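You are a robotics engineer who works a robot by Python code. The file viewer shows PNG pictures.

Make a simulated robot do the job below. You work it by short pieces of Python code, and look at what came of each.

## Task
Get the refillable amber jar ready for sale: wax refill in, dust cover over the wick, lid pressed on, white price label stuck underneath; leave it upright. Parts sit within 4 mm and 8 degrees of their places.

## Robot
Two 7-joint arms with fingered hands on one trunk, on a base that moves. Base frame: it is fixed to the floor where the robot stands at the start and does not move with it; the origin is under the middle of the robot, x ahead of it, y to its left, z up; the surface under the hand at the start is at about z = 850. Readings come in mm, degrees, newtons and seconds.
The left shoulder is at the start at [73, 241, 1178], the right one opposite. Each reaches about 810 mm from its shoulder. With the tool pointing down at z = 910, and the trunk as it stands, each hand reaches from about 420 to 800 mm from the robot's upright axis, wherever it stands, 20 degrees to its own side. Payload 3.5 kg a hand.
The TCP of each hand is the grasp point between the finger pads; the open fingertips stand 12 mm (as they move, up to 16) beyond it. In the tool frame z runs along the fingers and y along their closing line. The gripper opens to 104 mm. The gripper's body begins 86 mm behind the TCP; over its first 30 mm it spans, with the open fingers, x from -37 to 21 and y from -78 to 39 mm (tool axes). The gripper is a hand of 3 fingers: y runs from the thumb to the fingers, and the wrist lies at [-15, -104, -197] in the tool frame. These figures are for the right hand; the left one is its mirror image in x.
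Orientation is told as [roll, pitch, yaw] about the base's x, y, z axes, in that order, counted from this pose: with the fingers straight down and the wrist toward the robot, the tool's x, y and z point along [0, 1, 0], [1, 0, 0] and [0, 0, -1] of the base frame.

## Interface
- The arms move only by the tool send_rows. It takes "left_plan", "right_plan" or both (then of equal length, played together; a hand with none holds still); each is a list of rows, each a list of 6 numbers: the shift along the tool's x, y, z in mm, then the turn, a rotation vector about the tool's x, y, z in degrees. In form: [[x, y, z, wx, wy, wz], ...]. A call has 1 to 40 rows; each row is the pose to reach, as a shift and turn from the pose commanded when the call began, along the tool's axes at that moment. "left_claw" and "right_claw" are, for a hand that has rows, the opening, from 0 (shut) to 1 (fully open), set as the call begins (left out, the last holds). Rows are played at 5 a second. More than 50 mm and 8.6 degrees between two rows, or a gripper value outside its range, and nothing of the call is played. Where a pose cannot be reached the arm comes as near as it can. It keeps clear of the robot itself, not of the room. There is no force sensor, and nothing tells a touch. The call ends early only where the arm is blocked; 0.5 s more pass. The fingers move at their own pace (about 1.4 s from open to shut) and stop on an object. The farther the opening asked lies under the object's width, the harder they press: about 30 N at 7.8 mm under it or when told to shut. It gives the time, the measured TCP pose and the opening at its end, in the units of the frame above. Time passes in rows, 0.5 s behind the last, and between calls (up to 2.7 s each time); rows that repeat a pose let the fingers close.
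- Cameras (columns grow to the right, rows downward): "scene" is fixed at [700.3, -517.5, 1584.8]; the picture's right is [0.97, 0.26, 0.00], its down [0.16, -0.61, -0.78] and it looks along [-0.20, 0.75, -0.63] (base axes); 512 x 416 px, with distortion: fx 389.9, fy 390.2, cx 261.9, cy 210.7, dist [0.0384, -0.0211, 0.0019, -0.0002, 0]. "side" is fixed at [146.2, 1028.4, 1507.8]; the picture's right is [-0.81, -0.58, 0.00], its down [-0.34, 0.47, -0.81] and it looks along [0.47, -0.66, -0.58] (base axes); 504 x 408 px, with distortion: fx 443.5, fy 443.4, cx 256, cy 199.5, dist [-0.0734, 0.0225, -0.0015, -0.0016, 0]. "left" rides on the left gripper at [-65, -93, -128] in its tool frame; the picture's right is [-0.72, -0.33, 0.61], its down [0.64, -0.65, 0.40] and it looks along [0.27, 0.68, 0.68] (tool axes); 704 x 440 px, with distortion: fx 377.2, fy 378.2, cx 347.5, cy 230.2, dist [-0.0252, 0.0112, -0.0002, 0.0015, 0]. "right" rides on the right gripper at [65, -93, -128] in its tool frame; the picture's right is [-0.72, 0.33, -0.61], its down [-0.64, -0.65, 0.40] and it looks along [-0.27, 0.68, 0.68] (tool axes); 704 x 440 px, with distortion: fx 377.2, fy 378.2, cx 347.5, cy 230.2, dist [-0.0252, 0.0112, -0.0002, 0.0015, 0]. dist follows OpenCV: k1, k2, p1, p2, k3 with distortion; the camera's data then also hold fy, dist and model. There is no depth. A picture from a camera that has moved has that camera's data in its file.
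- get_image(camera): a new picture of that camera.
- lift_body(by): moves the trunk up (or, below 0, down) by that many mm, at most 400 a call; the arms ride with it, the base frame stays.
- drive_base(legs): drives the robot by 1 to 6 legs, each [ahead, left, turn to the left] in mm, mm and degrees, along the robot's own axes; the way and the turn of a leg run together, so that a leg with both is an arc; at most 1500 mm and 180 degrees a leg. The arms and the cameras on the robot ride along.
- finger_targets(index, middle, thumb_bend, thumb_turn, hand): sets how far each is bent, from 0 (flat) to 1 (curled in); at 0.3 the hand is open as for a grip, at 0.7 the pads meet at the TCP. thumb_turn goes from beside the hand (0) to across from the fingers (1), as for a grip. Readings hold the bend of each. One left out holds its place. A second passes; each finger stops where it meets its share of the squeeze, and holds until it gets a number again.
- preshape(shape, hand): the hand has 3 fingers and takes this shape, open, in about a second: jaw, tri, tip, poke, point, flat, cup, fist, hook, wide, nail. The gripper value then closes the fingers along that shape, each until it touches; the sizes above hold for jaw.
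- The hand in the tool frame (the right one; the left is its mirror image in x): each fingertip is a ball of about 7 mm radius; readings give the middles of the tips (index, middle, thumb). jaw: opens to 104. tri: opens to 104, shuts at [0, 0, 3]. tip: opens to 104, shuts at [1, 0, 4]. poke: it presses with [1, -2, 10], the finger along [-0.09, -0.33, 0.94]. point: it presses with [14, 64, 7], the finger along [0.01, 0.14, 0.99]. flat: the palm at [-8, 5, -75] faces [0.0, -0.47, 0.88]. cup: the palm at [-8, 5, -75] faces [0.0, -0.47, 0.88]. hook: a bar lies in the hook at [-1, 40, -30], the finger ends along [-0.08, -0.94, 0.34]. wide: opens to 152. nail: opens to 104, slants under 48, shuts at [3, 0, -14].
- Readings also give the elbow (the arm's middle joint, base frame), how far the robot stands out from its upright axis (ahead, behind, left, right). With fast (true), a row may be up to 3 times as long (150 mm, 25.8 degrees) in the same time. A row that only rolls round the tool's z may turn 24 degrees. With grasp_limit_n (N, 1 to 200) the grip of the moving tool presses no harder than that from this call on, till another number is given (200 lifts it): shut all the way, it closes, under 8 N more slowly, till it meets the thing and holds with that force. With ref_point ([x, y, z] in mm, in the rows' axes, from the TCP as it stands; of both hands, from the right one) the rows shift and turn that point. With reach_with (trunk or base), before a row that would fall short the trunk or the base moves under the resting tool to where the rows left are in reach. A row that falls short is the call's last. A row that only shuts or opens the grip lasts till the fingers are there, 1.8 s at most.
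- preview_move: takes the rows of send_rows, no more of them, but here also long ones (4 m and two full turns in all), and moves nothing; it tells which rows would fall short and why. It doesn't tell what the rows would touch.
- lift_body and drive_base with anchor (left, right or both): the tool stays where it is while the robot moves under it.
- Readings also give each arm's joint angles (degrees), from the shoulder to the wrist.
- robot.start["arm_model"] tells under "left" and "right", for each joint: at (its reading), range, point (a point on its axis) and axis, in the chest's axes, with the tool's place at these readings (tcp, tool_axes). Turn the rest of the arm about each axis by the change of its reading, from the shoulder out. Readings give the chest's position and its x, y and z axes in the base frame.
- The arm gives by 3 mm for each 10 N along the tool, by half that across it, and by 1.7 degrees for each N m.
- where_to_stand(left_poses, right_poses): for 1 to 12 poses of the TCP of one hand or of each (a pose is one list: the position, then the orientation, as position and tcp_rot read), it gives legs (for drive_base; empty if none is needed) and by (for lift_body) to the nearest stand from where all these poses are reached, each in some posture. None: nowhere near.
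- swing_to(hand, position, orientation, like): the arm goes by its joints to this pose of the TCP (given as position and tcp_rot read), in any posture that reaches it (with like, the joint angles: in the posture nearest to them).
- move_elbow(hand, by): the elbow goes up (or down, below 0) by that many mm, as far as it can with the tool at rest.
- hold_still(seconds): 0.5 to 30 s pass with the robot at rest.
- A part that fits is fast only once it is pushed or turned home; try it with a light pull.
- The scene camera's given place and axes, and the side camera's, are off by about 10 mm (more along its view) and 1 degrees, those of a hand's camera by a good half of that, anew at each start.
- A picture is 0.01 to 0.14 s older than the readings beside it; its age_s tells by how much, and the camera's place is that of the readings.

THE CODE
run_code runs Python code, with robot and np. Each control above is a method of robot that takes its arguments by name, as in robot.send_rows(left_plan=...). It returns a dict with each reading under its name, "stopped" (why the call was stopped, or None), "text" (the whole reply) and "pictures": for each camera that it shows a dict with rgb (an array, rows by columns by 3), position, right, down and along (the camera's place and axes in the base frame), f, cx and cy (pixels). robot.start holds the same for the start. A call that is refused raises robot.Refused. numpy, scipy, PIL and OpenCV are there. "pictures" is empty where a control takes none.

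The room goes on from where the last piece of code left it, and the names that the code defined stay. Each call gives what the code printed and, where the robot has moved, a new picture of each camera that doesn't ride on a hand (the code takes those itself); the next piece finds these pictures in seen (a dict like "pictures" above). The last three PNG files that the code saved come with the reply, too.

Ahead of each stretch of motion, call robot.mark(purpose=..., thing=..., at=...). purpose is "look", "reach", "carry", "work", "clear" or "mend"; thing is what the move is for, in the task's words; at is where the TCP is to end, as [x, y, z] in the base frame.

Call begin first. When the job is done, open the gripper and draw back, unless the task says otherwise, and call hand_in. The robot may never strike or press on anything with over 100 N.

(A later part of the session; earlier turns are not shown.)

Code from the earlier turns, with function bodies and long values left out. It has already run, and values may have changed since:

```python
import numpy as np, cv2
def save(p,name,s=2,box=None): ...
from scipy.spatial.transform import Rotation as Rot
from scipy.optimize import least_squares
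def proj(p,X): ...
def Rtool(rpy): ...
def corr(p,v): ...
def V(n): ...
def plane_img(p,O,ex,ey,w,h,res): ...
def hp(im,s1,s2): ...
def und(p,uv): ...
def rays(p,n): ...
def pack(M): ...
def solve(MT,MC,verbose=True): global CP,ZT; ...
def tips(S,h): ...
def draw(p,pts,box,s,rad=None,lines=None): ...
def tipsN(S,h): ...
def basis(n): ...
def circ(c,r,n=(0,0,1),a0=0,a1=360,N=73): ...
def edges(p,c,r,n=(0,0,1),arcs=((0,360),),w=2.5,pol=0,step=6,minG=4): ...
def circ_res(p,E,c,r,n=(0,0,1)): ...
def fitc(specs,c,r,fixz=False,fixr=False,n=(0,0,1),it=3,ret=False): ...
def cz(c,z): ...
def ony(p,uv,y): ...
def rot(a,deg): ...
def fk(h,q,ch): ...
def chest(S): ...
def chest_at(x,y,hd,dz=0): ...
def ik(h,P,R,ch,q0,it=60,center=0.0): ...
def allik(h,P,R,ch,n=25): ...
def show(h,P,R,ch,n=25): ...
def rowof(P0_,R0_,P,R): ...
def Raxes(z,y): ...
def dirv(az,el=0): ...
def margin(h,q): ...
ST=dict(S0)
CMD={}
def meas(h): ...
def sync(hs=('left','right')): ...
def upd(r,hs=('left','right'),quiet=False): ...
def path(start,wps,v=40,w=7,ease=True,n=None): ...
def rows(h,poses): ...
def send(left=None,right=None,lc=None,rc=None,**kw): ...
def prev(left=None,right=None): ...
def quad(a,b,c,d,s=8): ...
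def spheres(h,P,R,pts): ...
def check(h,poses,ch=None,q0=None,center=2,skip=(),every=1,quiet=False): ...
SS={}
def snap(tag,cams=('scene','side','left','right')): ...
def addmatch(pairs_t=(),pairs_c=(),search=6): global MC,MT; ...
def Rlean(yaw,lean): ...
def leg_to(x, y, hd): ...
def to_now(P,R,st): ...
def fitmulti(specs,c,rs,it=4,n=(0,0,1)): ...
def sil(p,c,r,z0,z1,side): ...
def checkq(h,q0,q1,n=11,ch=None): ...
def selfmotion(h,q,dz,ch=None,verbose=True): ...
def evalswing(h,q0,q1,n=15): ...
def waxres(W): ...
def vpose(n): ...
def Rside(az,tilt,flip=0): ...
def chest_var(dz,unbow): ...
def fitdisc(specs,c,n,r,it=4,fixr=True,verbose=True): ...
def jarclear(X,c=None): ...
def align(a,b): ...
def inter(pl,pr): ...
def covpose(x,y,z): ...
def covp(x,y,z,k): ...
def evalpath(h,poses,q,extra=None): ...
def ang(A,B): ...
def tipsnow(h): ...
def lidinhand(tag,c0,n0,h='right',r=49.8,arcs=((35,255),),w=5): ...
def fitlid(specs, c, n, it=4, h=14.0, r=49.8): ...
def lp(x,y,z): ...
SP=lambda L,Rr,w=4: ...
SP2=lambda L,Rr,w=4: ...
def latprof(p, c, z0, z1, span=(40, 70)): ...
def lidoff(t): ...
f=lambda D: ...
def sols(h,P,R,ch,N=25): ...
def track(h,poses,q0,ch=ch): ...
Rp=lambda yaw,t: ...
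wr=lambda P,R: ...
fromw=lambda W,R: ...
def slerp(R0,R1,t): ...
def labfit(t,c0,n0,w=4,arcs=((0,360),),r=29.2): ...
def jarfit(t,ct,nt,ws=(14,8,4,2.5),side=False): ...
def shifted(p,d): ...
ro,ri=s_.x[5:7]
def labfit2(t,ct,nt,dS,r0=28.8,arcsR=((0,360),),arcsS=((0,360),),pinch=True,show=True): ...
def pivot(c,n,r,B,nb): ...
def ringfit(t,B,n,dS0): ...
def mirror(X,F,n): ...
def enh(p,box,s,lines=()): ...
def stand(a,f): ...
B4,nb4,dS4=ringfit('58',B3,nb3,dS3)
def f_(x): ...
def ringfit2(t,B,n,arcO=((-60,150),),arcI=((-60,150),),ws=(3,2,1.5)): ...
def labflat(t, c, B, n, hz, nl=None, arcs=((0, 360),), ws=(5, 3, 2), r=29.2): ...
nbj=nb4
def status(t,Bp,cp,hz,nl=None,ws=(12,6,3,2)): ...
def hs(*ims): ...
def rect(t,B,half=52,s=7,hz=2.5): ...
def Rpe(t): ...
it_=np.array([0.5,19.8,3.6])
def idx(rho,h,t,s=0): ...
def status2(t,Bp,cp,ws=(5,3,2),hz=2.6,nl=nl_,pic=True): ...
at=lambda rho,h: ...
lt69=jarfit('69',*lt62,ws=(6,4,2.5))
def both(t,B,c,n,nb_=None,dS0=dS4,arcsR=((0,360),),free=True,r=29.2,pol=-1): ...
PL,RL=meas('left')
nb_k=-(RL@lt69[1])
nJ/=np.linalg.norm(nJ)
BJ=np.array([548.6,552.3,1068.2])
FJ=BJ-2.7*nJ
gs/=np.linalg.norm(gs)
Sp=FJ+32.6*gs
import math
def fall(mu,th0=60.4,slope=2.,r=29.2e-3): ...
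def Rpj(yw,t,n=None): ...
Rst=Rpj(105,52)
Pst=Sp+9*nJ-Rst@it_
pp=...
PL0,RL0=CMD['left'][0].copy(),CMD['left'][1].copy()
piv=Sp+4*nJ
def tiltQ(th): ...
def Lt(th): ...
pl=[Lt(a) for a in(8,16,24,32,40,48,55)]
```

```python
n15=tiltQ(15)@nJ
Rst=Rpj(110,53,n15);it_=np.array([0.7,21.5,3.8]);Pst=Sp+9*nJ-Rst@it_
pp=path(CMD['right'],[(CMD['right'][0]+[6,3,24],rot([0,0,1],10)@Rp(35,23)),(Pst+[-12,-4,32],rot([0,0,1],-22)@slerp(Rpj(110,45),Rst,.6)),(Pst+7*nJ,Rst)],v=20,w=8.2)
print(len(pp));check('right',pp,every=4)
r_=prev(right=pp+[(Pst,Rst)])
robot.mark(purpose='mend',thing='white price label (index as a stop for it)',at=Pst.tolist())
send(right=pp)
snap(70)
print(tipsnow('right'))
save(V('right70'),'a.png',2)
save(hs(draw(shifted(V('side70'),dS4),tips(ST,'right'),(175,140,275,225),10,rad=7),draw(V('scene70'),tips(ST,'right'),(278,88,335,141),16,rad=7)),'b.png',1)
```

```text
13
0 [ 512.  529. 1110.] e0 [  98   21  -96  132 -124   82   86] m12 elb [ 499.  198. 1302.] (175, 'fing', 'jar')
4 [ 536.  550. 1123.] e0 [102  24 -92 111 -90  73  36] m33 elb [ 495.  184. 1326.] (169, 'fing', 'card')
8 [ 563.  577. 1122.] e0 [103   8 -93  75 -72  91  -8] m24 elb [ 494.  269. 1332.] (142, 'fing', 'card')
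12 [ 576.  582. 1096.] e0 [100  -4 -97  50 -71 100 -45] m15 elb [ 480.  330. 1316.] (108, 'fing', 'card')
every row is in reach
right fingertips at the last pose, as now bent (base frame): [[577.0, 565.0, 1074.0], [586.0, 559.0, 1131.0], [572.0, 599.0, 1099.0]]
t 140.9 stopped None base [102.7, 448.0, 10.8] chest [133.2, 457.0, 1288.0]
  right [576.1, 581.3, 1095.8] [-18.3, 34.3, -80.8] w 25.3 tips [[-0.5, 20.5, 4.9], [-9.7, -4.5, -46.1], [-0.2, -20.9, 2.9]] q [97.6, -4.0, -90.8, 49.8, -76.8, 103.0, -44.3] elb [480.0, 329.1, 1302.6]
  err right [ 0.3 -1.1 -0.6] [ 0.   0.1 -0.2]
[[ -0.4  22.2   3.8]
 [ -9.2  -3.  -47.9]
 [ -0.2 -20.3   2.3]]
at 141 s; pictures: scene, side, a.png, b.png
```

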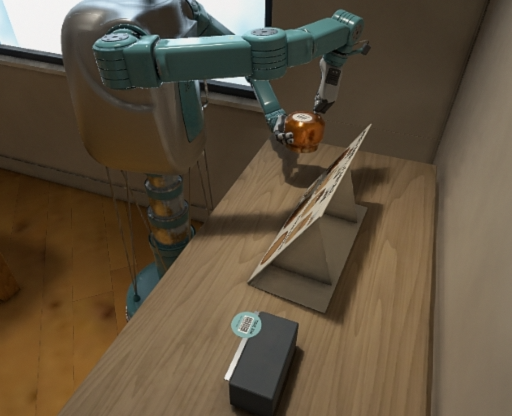

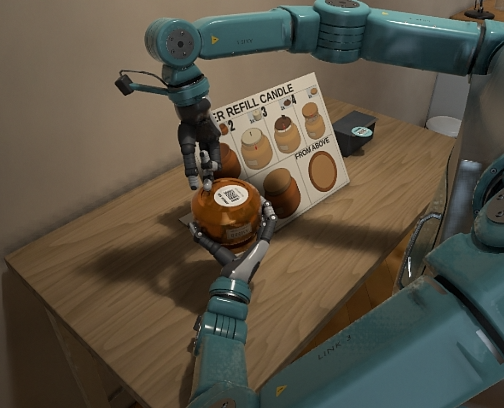

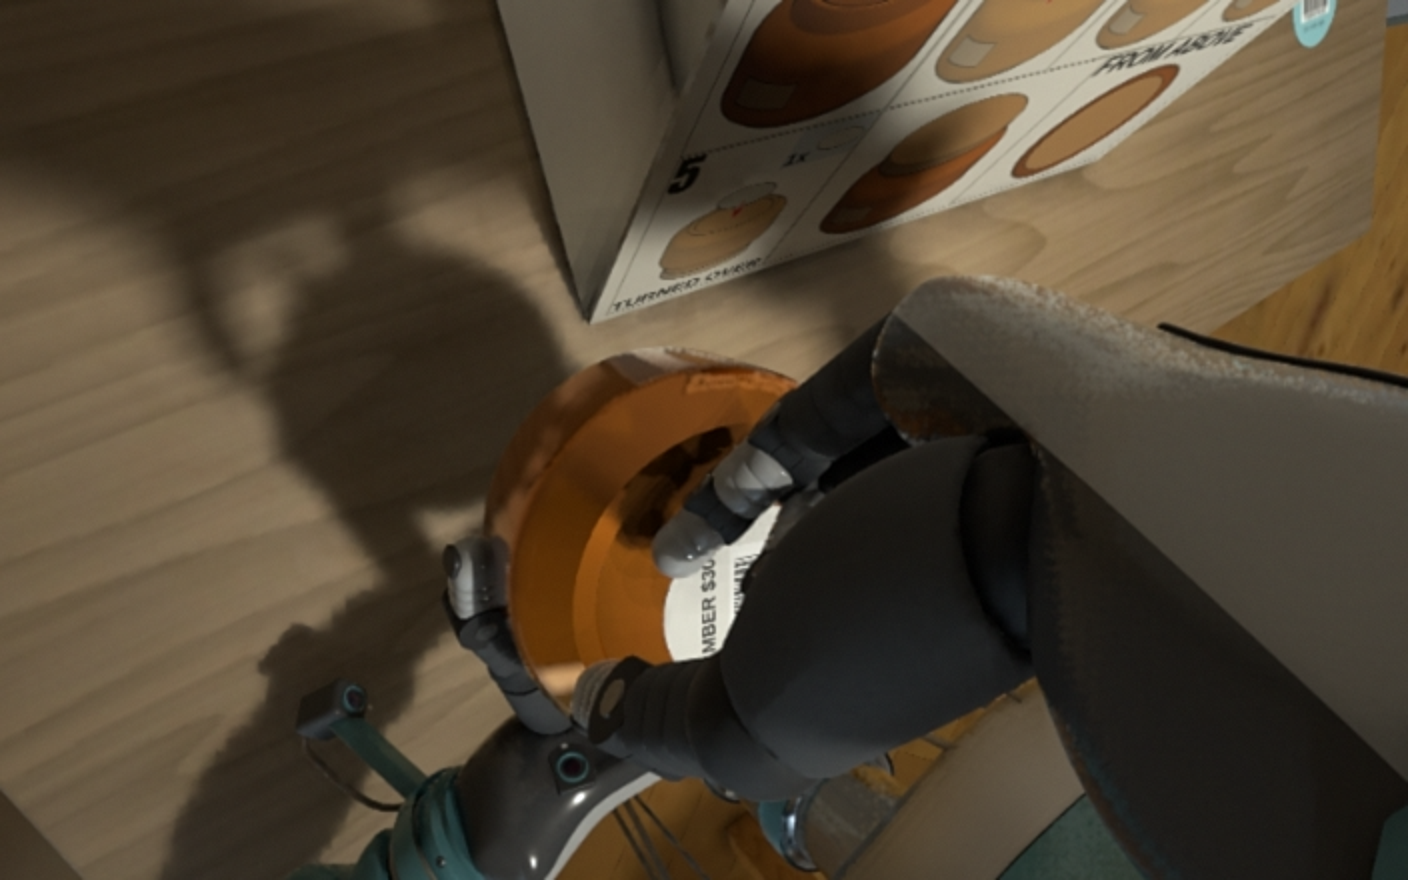

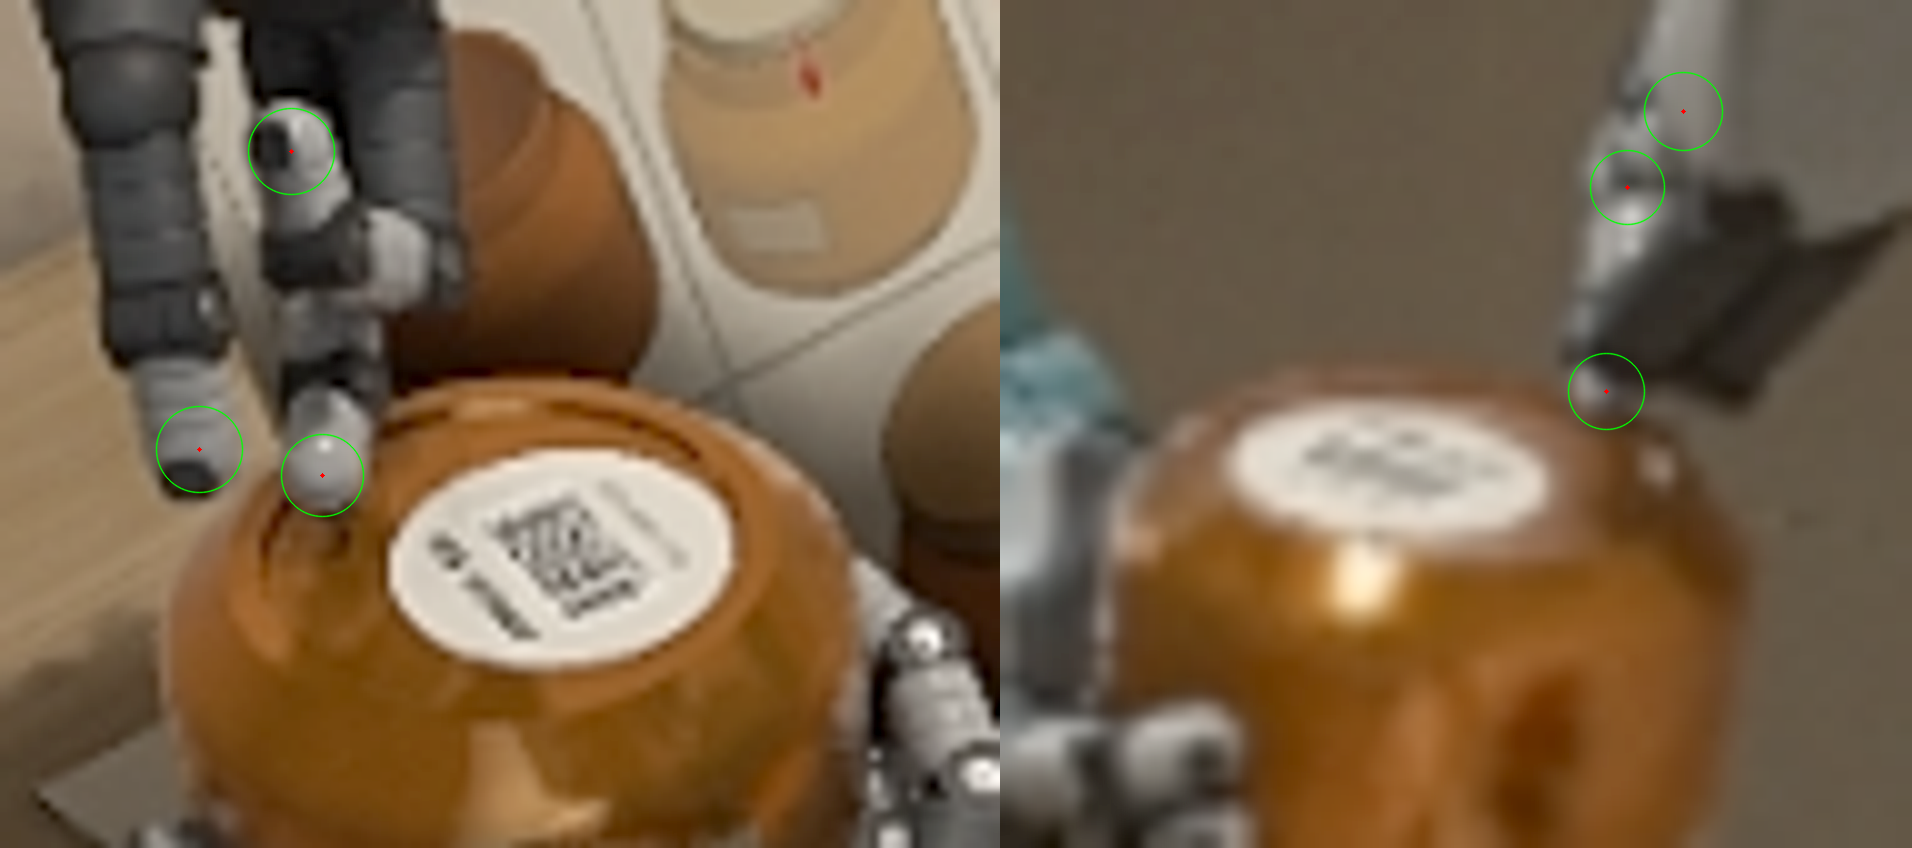

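```python
def vis(p,X,t):
    # drop points hidden by the right hand in its own camera
    uv=proj(p,X);poly=np.array([[322,262],[345,248],[372,205],[440,150],[704,150],[704,440],[340,440],[283,368],[283,335],[355,322],[368,285],[380,258],[350,294],[324,292]],np.float32)
    return np.array([cv2.pointPolygonTest(poly,(float(a),float(b)),True)<-2 for a,b in uv])
def keep(E):
    poly=np.array([[322,262],[345,248],[372,205],[440,150],[704,150],[704,440],[340,440],[283,368],[283,335],[355,322],[368,285],[380,258],[350,294],[324,292]],np.float32)
    return np.array([e for e in E if cv2.pointPolygonTest(poly,(float(e[0]),float(e[1])),True)<-2]).reshape(-1,2)
def trio(t,B,off,n,dS0=(-.3,-1.3),hz=-1.3,ws=(3,2,1.5),pic=True,arcS=((60,330),),sig=2.):
    p1=V('right'+t);p2=V('side'+t);B_0=B.copy();n_0=n.copy();d=np.array(dS0,float);u,v=basis(n);off=np.array(off,float)
    for w in ws:
        q=shifted(p2,d);u,v=basis(n);c=B+off[0]*u+off[1]*v+hz*n
        ER=[(0,ro,keep(edges(p1,B,ro,n,arcs=((-90,130),),w=min(w,4),step=3,minG=5))),(0,ri,keep(edges(p1,B,ri,n,arcs=((-90,130),),w=min(w,3),step=3,minG=3))),(1,ro,edges(q,B,ro,n,arcs=((50,230),),w=min(w,2),step=4,minG=5))]
        EL=[(0,keep(edges(p1,c,29.2,n,w=w+1,step=3,pol=-1,minG=18))),(1,edges(q,c,29.2,n,w=w,step=5,pol=-1,minG=18))]
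        u0,v0=basis(n_0)
        def f(x):
            m=n_0+(x[5]*u0+x[6]*v0)/57.3;m=m/np.linalg.norm(m);a,b=basis(m);P=[p1,shifted(p2,x[7:9])];cc=x[:3]+x[3]*a+x[4]*b+x[9]*m
            return np.concatenate([circ_res(P[k],E,x[:3],r_,m) for k,r_,E in ER if len(E)]+[circ_res(P[k],E,cc,29.2,m) for k,E in EL if len(E)]+[(x[7:9]-dS0)/.7*1.5,(x[:3]-B_0)/sig*1.5,x[5:7]/1.*1.5,[(x[9]+1.3)/.5*1.5]])
        s=least_squares(f,np.r_[B,off,0,0,d,hz],loss='cauchy',f_scale=.4,max_nfev=60);B=s.x[:3];off=s.x[3:5];n=n_0+(s.x[5]*u0+s.x[6]*v0)/57.3;n=n/np.linalg.norm(n);d=s.x[7:9];hz=s.x[9]
    u,v=basis(n);S_=SS[t];T=np.array(S_['right_position'])+Rtool(S_['right_tcp_rot'])@np.array(S_['right_fingertips'][0])
    print(t,'ring',np.round(B,1).tolist(),'n',np.round(n*57.3,1).tolist(),'label off',np.round(off,2).tolist(),'|%.1f|'%np.hypot(*off),'top rel ring %.1f'%hz,'dS',np.round(d,1).tolist(),[len(e[-1]) for e in ER+EL],'med %.2f'%np.median(np.abs(s.fun)))
    print('   index u,v,h(ring)',np.round([(T-B)@u,(T-B)@v,(T-B)@n],1).tolist(),S_['right_fingertips'][0],'left',S_['left_position'],S_['left_tcp_rot'])
    if pic:
        c=B+off[0]*u+off[1]*v+hz*n;L=[circ(c,29.2,n),circ(B,ro,n),circ(B,ri,n)]
        save(hs(draw(p1,T,(250,170,430,370),4.5,rad=7,lines=L),draw(p1,None,(250,170,430,370),4.5)),'a.png',1)
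        m=proj(shifted(p2,d),B)[0];bx=(int(m[0]-42),int(m[1]-38),int(m[0]+38),int(m[1]+34))
        save(hs(draw(shifted(p2,d),T,bx,11,rad=7,lines=L),draw(p2,None,bx,11)),'b.png',1)
    return B,off,n,T
print(trio('69',BJ,[-10.4,-4.9],nJ,pic=False)[1])
B15,o70,n70,T70=trio('70',BJ,[-9.4,-4.4],nJ)
```

```text
69 ring [548.1, 552.0, 1067.8] n [-1.0, 3.3, 57.2] label off [-9.99, -4.55] |11.0| top rel ring -1.2 dS [-0.4, -1.4] [54, 51, 38, 75, 71] med 0.10
   index u,v,h(ring) [-38.2, -28.4, 8.4] [0.7, 22.2, 3.8] left [551.1, 549.0, 1026.5] [114.2, -0.4, -115.2]
[-10.   -4.6]
70 ring [550.3, 550.8, 1071.5] n [0.7, 4.4, 57.1] label off [-9.07, -4.83] |10.3| top rel ring -1.3 dS [-0.4, 1.4] [34, 29, 34, 11, 72] med 0.08
   index u,v,h(ring) [26.0, 15.2, 10.6] [-0.5, 20.5, 4.9] left [551.3, 548.9, 1026.3] [114.1, -0.4, -115.2]
at 141 s; pictures: a.png, b.png
```

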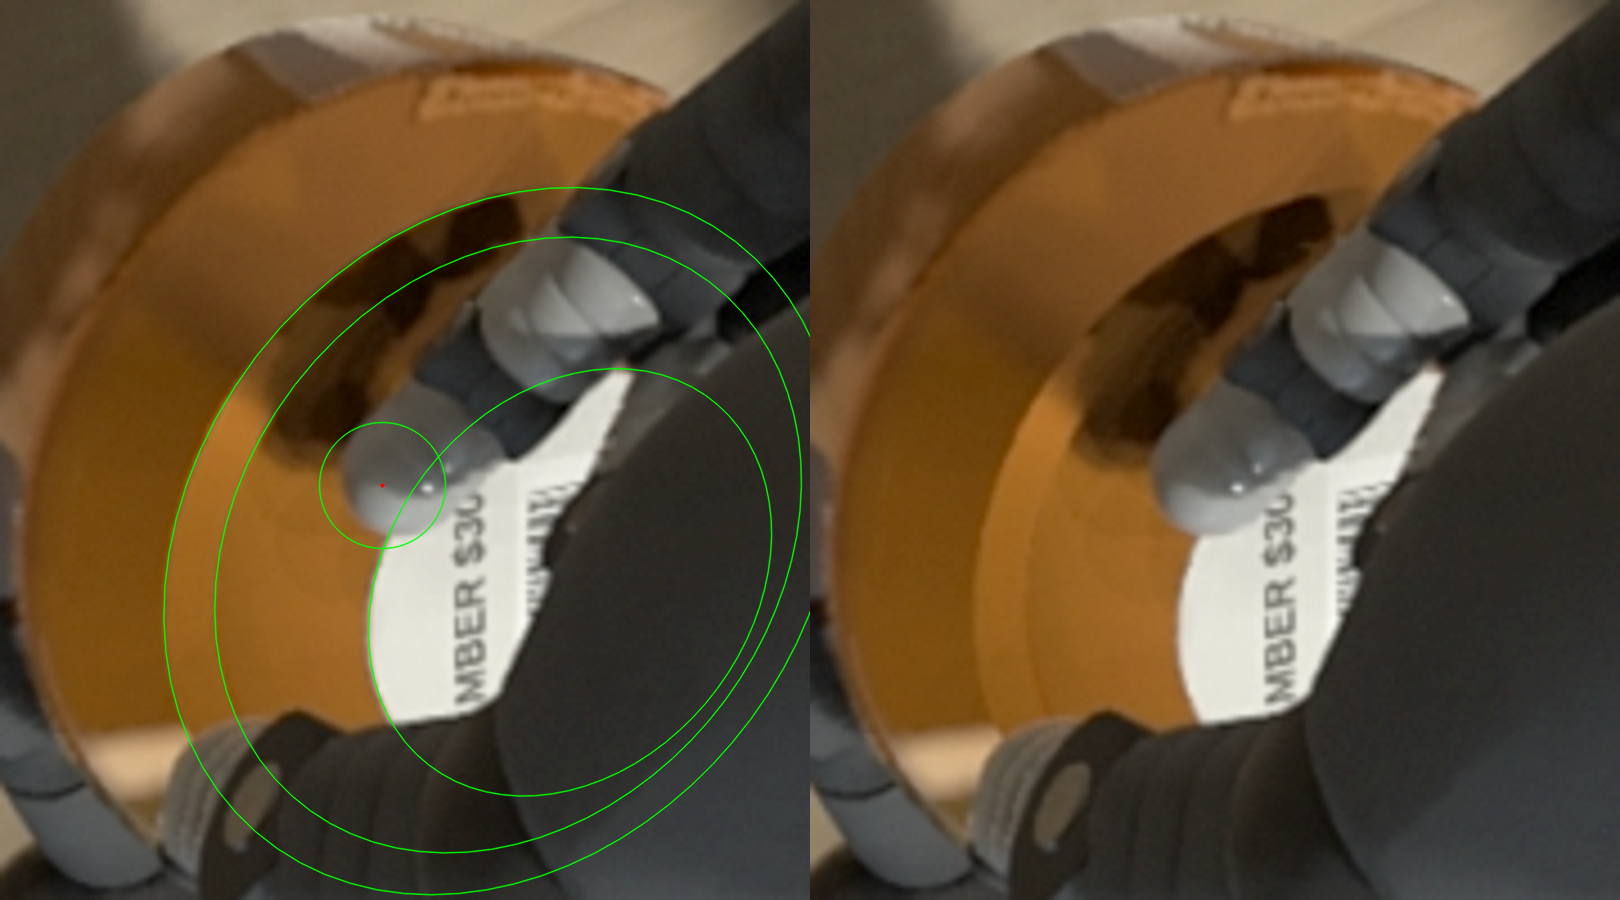

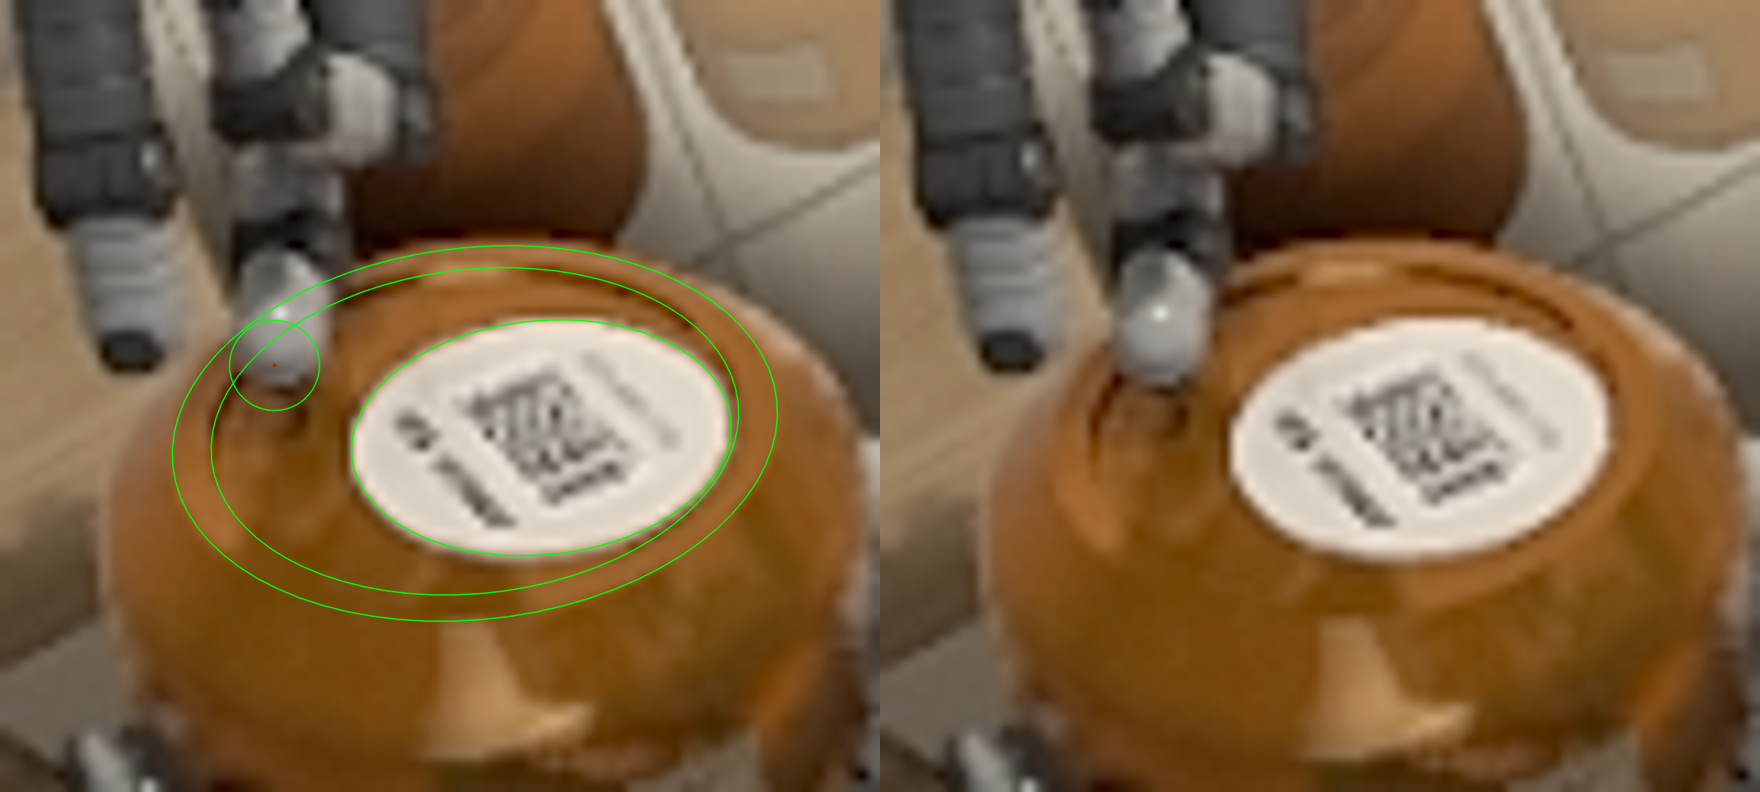

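```python
import inspect
np.set_printoptions(precision=3,suppress=True)
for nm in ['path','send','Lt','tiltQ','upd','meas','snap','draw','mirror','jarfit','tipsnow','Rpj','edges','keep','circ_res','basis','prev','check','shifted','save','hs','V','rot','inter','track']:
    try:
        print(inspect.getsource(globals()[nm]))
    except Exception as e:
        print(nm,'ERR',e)
```

```text
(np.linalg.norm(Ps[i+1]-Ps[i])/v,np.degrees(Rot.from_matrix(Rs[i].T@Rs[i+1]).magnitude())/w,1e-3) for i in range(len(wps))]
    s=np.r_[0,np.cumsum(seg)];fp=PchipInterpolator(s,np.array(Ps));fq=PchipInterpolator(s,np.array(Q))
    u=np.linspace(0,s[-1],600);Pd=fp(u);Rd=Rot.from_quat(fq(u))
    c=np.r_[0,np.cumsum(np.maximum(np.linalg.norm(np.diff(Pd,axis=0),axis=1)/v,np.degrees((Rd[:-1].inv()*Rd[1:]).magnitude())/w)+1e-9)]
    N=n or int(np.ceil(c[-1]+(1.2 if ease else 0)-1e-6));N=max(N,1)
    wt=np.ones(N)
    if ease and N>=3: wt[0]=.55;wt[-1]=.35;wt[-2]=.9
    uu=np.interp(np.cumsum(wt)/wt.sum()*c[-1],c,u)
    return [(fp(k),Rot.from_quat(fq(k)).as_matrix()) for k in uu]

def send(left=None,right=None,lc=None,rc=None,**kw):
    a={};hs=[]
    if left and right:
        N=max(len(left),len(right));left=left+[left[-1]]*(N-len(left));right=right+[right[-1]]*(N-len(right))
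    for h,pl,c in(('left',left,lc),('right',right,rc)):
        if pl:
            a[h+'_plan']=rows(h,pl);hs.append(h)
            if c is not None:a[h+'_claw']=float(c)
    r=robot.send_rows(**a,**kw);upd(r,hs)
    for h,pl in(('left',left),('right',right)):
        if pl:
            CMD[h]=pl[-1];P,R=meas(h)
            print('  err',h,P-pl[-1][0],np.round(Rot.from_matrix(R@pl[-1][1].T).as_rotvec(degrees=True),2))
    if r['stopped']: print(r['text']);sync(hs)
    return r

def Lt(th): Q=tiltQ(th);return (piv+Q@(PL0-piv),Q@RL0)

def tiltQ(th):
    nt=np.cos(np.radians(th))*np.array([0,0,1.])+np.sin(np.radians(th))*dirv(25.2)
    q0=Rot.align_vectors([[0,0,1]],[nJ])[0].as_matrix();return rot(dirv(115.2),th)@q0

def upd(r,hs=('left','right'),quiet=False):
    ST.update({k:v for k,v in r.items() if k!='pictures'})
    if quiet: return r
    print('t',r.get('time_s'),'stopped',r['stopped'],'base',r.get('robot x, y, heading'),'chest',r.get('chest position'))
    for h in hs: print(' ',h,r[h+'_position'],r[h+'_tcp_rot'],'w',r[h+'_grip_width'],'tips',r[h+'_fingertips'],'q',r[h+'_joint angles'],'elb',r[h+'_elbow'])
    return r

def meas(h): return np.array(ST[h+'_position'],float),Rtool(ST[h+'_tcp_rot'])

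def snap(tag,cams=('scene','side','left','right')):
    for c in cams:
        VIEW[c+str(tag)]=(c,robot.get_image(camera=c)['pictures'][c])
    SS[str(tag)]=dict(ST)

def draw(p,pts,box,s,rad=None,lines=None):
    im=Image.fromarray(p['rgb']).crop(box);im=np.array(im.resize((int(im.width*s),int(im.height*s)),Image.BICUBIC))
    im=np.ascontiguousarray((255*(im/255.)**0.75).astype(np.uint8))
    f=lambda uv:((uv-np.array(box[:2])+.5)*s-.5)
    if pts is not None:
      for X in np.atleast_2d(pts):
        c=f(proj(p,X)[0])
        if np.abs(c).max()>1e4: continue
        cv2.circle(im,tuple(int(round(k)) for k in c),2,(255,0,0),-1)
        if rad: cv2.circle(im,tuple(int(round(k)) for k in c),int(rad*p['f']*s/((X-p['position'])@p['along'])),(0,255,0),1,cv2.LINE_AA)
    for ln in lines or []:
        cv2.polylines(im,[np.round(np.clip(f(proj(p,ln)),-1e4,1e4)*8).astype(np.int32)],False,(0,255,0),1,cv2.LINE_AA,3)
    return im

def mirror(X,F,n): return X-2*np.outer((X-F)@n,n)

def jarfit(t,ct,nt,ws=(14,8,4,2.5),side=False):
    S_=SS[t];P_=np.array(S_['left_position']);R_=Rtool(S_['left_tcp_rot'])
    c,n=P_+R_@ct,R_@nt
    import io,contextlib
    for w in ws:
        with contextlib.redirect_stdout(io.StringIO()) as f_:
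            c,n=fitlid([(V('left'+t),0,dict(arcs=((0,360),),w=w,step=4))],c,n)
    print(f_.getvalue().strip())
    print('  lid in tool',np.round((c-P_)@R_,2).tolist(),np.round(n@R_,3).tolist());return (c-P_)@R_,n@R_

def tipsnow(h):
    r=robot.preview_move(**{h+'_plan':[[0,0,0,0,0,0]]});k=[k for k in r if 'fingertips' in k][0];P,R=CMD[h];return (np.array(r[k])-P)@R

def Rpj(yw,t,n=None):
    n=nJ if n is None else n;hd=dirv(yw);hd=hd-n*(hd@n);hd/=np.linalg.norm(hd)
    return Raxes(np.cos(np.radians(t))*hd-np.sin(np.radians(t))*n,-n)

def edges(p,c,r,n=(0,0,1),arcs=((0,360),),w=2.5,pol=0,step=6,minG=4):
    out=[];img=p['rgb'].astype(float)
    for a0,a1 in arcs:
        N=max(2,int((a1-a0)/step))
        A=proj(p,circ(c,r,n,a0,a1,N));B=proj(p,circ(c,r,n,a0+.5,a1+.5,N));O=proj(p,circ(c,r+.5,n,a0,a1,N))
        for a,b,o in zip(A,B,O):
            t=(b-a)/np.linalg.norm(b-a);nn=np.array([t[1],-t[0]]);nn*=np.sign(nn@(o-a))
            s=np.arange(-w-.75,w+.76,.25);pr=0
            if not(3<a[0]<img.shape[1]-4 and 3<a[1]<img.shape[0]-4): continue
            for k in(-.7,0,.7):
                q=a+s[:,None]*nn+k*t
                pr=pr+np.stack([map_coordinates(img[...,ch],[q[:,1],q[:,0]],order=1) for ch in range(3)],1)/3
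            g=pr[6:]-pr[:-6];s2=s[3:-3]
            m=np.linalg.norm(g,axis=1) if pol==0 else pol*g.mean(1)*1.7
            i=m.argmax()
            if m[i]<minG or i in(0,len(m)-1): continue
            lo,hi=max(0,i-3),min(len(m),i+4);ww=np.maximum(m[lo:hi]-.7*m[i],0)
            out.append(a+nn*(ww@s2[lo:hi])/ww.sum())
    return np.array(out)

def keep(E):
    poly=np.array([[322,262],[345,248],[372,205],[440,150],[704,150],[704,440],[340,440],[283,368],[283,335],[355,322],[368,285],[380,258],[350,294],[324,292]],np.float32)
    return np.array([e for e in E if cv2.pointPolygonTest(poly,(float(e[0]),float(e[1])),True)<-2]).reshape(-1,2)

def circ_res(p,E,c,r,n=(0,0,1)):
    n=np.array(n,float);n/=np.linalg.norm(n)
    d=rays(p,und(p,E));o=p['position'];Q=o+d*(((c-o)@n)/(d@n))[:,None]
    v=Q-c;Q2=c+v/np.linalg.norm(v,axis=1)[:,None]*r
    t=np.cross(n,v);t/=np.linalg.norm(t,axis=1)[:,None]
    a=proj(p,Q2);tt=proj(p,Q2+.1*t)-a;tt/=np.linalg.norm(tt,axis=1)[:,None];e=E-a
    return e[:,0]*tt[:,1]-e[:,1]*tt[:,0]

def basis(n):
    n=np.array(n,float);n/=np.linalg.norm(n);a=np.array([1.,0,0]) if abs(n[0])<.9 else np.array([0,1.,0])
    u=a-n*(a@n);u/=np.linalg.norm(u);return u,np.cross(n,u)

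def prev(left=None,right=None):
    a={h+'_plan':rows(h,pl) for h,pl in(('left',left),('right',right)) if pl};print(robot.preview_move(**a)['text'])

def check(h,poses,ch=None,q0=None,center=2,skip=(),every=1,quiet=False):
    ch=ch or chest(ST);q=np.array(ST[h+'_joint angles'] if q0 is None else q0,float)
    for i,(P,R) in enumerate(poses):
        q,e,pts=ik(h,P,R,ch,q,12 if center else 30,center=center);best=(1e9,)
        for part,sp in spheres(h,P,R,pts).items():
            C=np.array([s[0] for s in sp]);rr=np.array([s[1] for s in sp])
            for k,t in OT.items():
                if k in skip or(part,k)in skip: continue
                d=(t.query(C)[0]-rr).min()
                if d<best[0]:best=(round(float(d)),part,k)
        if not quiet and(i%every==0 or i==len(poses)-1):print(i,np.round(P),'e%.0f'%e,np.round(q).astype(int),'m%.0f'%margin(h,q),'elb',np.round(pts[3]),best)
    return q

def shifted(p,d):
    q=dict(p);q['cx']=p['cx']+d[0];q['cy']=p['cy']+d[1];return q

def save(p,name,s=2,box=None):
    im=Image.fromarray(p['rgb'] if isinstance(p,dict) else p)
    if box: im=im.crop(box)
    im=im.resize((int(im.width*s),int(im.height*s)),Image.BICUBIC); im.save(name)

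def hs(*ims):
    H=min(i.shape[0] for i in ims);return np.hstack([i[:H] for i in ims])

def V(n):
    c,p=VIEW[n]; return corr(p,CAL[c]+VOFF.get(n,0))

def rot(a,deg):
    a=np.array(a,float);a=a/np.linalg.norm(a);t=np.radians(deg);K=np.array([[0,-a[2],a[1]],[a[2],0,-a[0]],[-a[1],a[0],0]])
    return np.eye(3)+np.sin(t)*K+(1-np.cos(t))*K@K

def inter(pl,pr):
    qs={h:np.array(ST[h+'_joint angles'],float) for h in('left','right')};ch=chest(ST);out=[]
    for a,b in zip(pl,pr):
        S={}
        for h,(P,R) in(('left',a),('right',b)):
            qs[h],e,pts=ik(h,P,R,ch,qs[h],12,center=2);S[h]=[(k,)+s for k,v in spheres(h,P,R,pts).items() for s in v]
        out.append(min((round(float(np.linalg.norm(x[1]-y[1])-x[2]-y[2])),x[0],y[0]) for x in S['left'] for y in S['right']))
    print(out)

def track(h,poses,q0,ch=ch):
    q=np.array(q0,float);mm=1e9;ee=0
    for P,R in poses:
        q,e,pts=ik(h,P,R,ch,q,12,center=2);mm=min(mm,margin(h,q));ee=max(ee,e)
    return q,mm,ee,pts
at 141 s; pictures: none, as the robot has not moved
```

```python
snap('71')
B71,off71,n71,T71=trio('71',BJ.copy(),(-9.5,-4.7),nJ.copy())
from PIL import Image
Image.fromarray(V('right71')['rgb']).save('c.png')
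```

```text
71 ring [550.4, 550.9, 1071.7] n [0.7, 4.5, 57.1] label off [-9.04, -4.81] |10.2| top rel ring -1.3 dS [-0.4, 1.6] [33, 29, 35, 11, 72] med 0.08
   index u,v,h(ring) [25.9, 15.1, 10.4] [-0.5, 20.5, 4.9] left [551.3, 548.9, 1026.3] [114.1, -0.4, -115.2]
at 141 s; pictures: a.png, b.png, c.png
```

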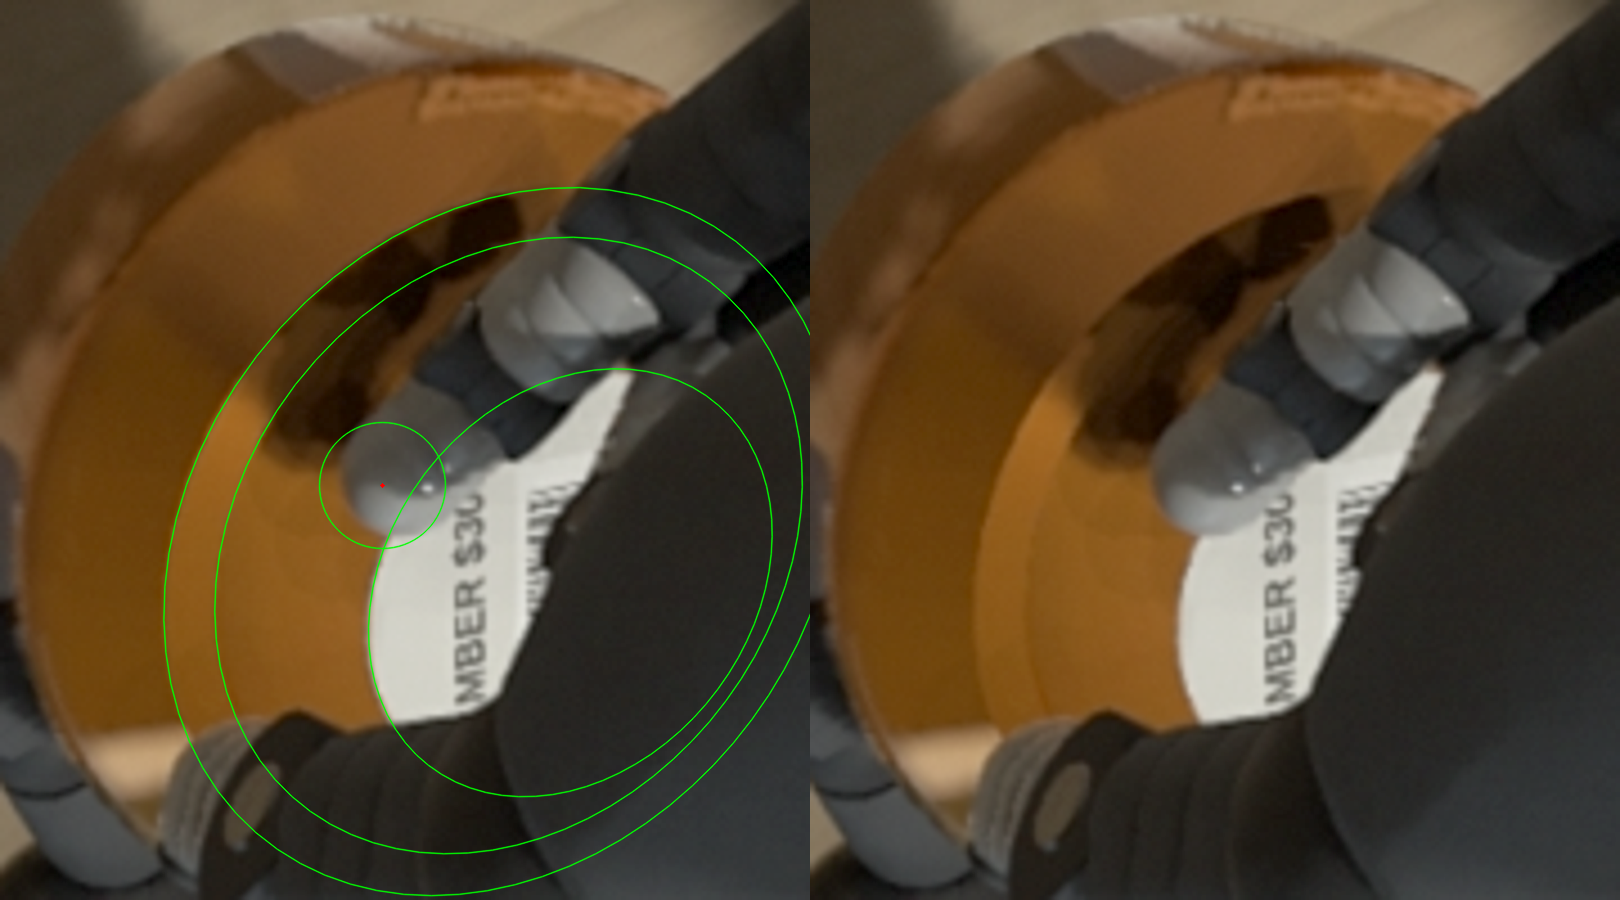

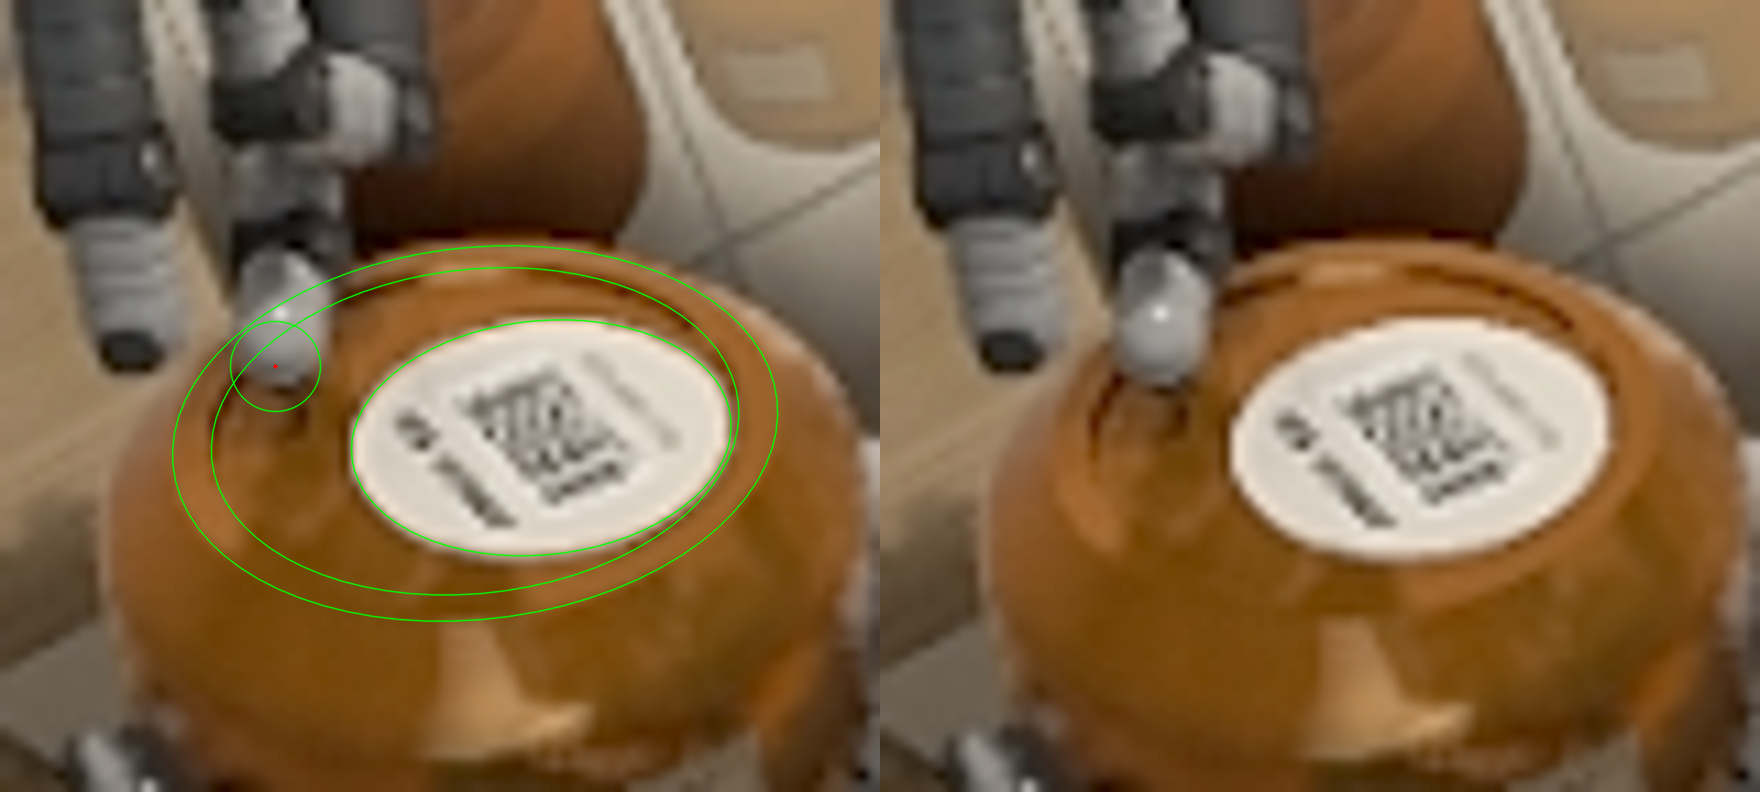

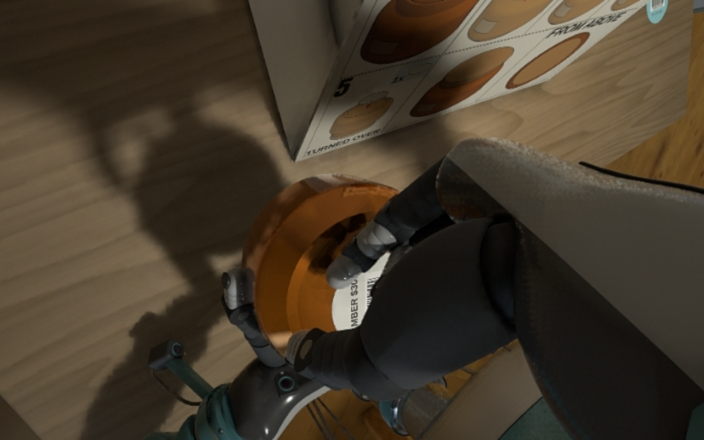

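```python
robot.mark(purpose='mend',thing='white price label',at=np.round(Pst-0.5*nJ,1).tolist())
r=send(right=[(Pst+3*nJ,Rst),(Pst+0.3*nJ,Rst),(Pst-0.5*nJ,Rst)])
snap('72')
B72,off72,n72,T72=trio('72',BJ.copy(),(-9.5,-4.7),nJ.copy())
print(SS['71']['left_position'],SS['72']['left_position'])
```

```text
t 142.0 stopped None base [102.7, 448.0, 10.8] chest [133.1, 457.3, 1288.0]
  right [576.7, 580.3, 1088.1] [-18.1, 34.3, -80.7] w 25.2 tips [[0.0, 19.8, 3.2], [-9.7, -4.5, -46.1], [-0.2, -20.9, 2.9]] q [96.9, -3.5, -91.1, 50.8, -77.2, 102.2, -43.8] elb [482.9, 326.4, 1300.2]
  err right [ 0.75  -1.679 -0.793] [ 0.03 -0.06 -0.27]
72 ring [549.1, 552.6, 1068.5] n [0.8, 3.9, 57.2] label off [-9.3, -4.97] |10.5| top rel ring -1.2 dS [-0.6, -0.5] [30, 25, 39, 11, 72] med 0.09
   index u,v,h(ring) [28.9, 12.7, 7.2] [0.0, 19.8, 3.2] left [551.1, 549.2, 1026.1] [114.1, -0.4, -115.2]
[551.3, 548.9, 1026.3] [551.1, 549.2, 1026.1]
at 142 s; pictures: scene, side, a.png, b.png
```

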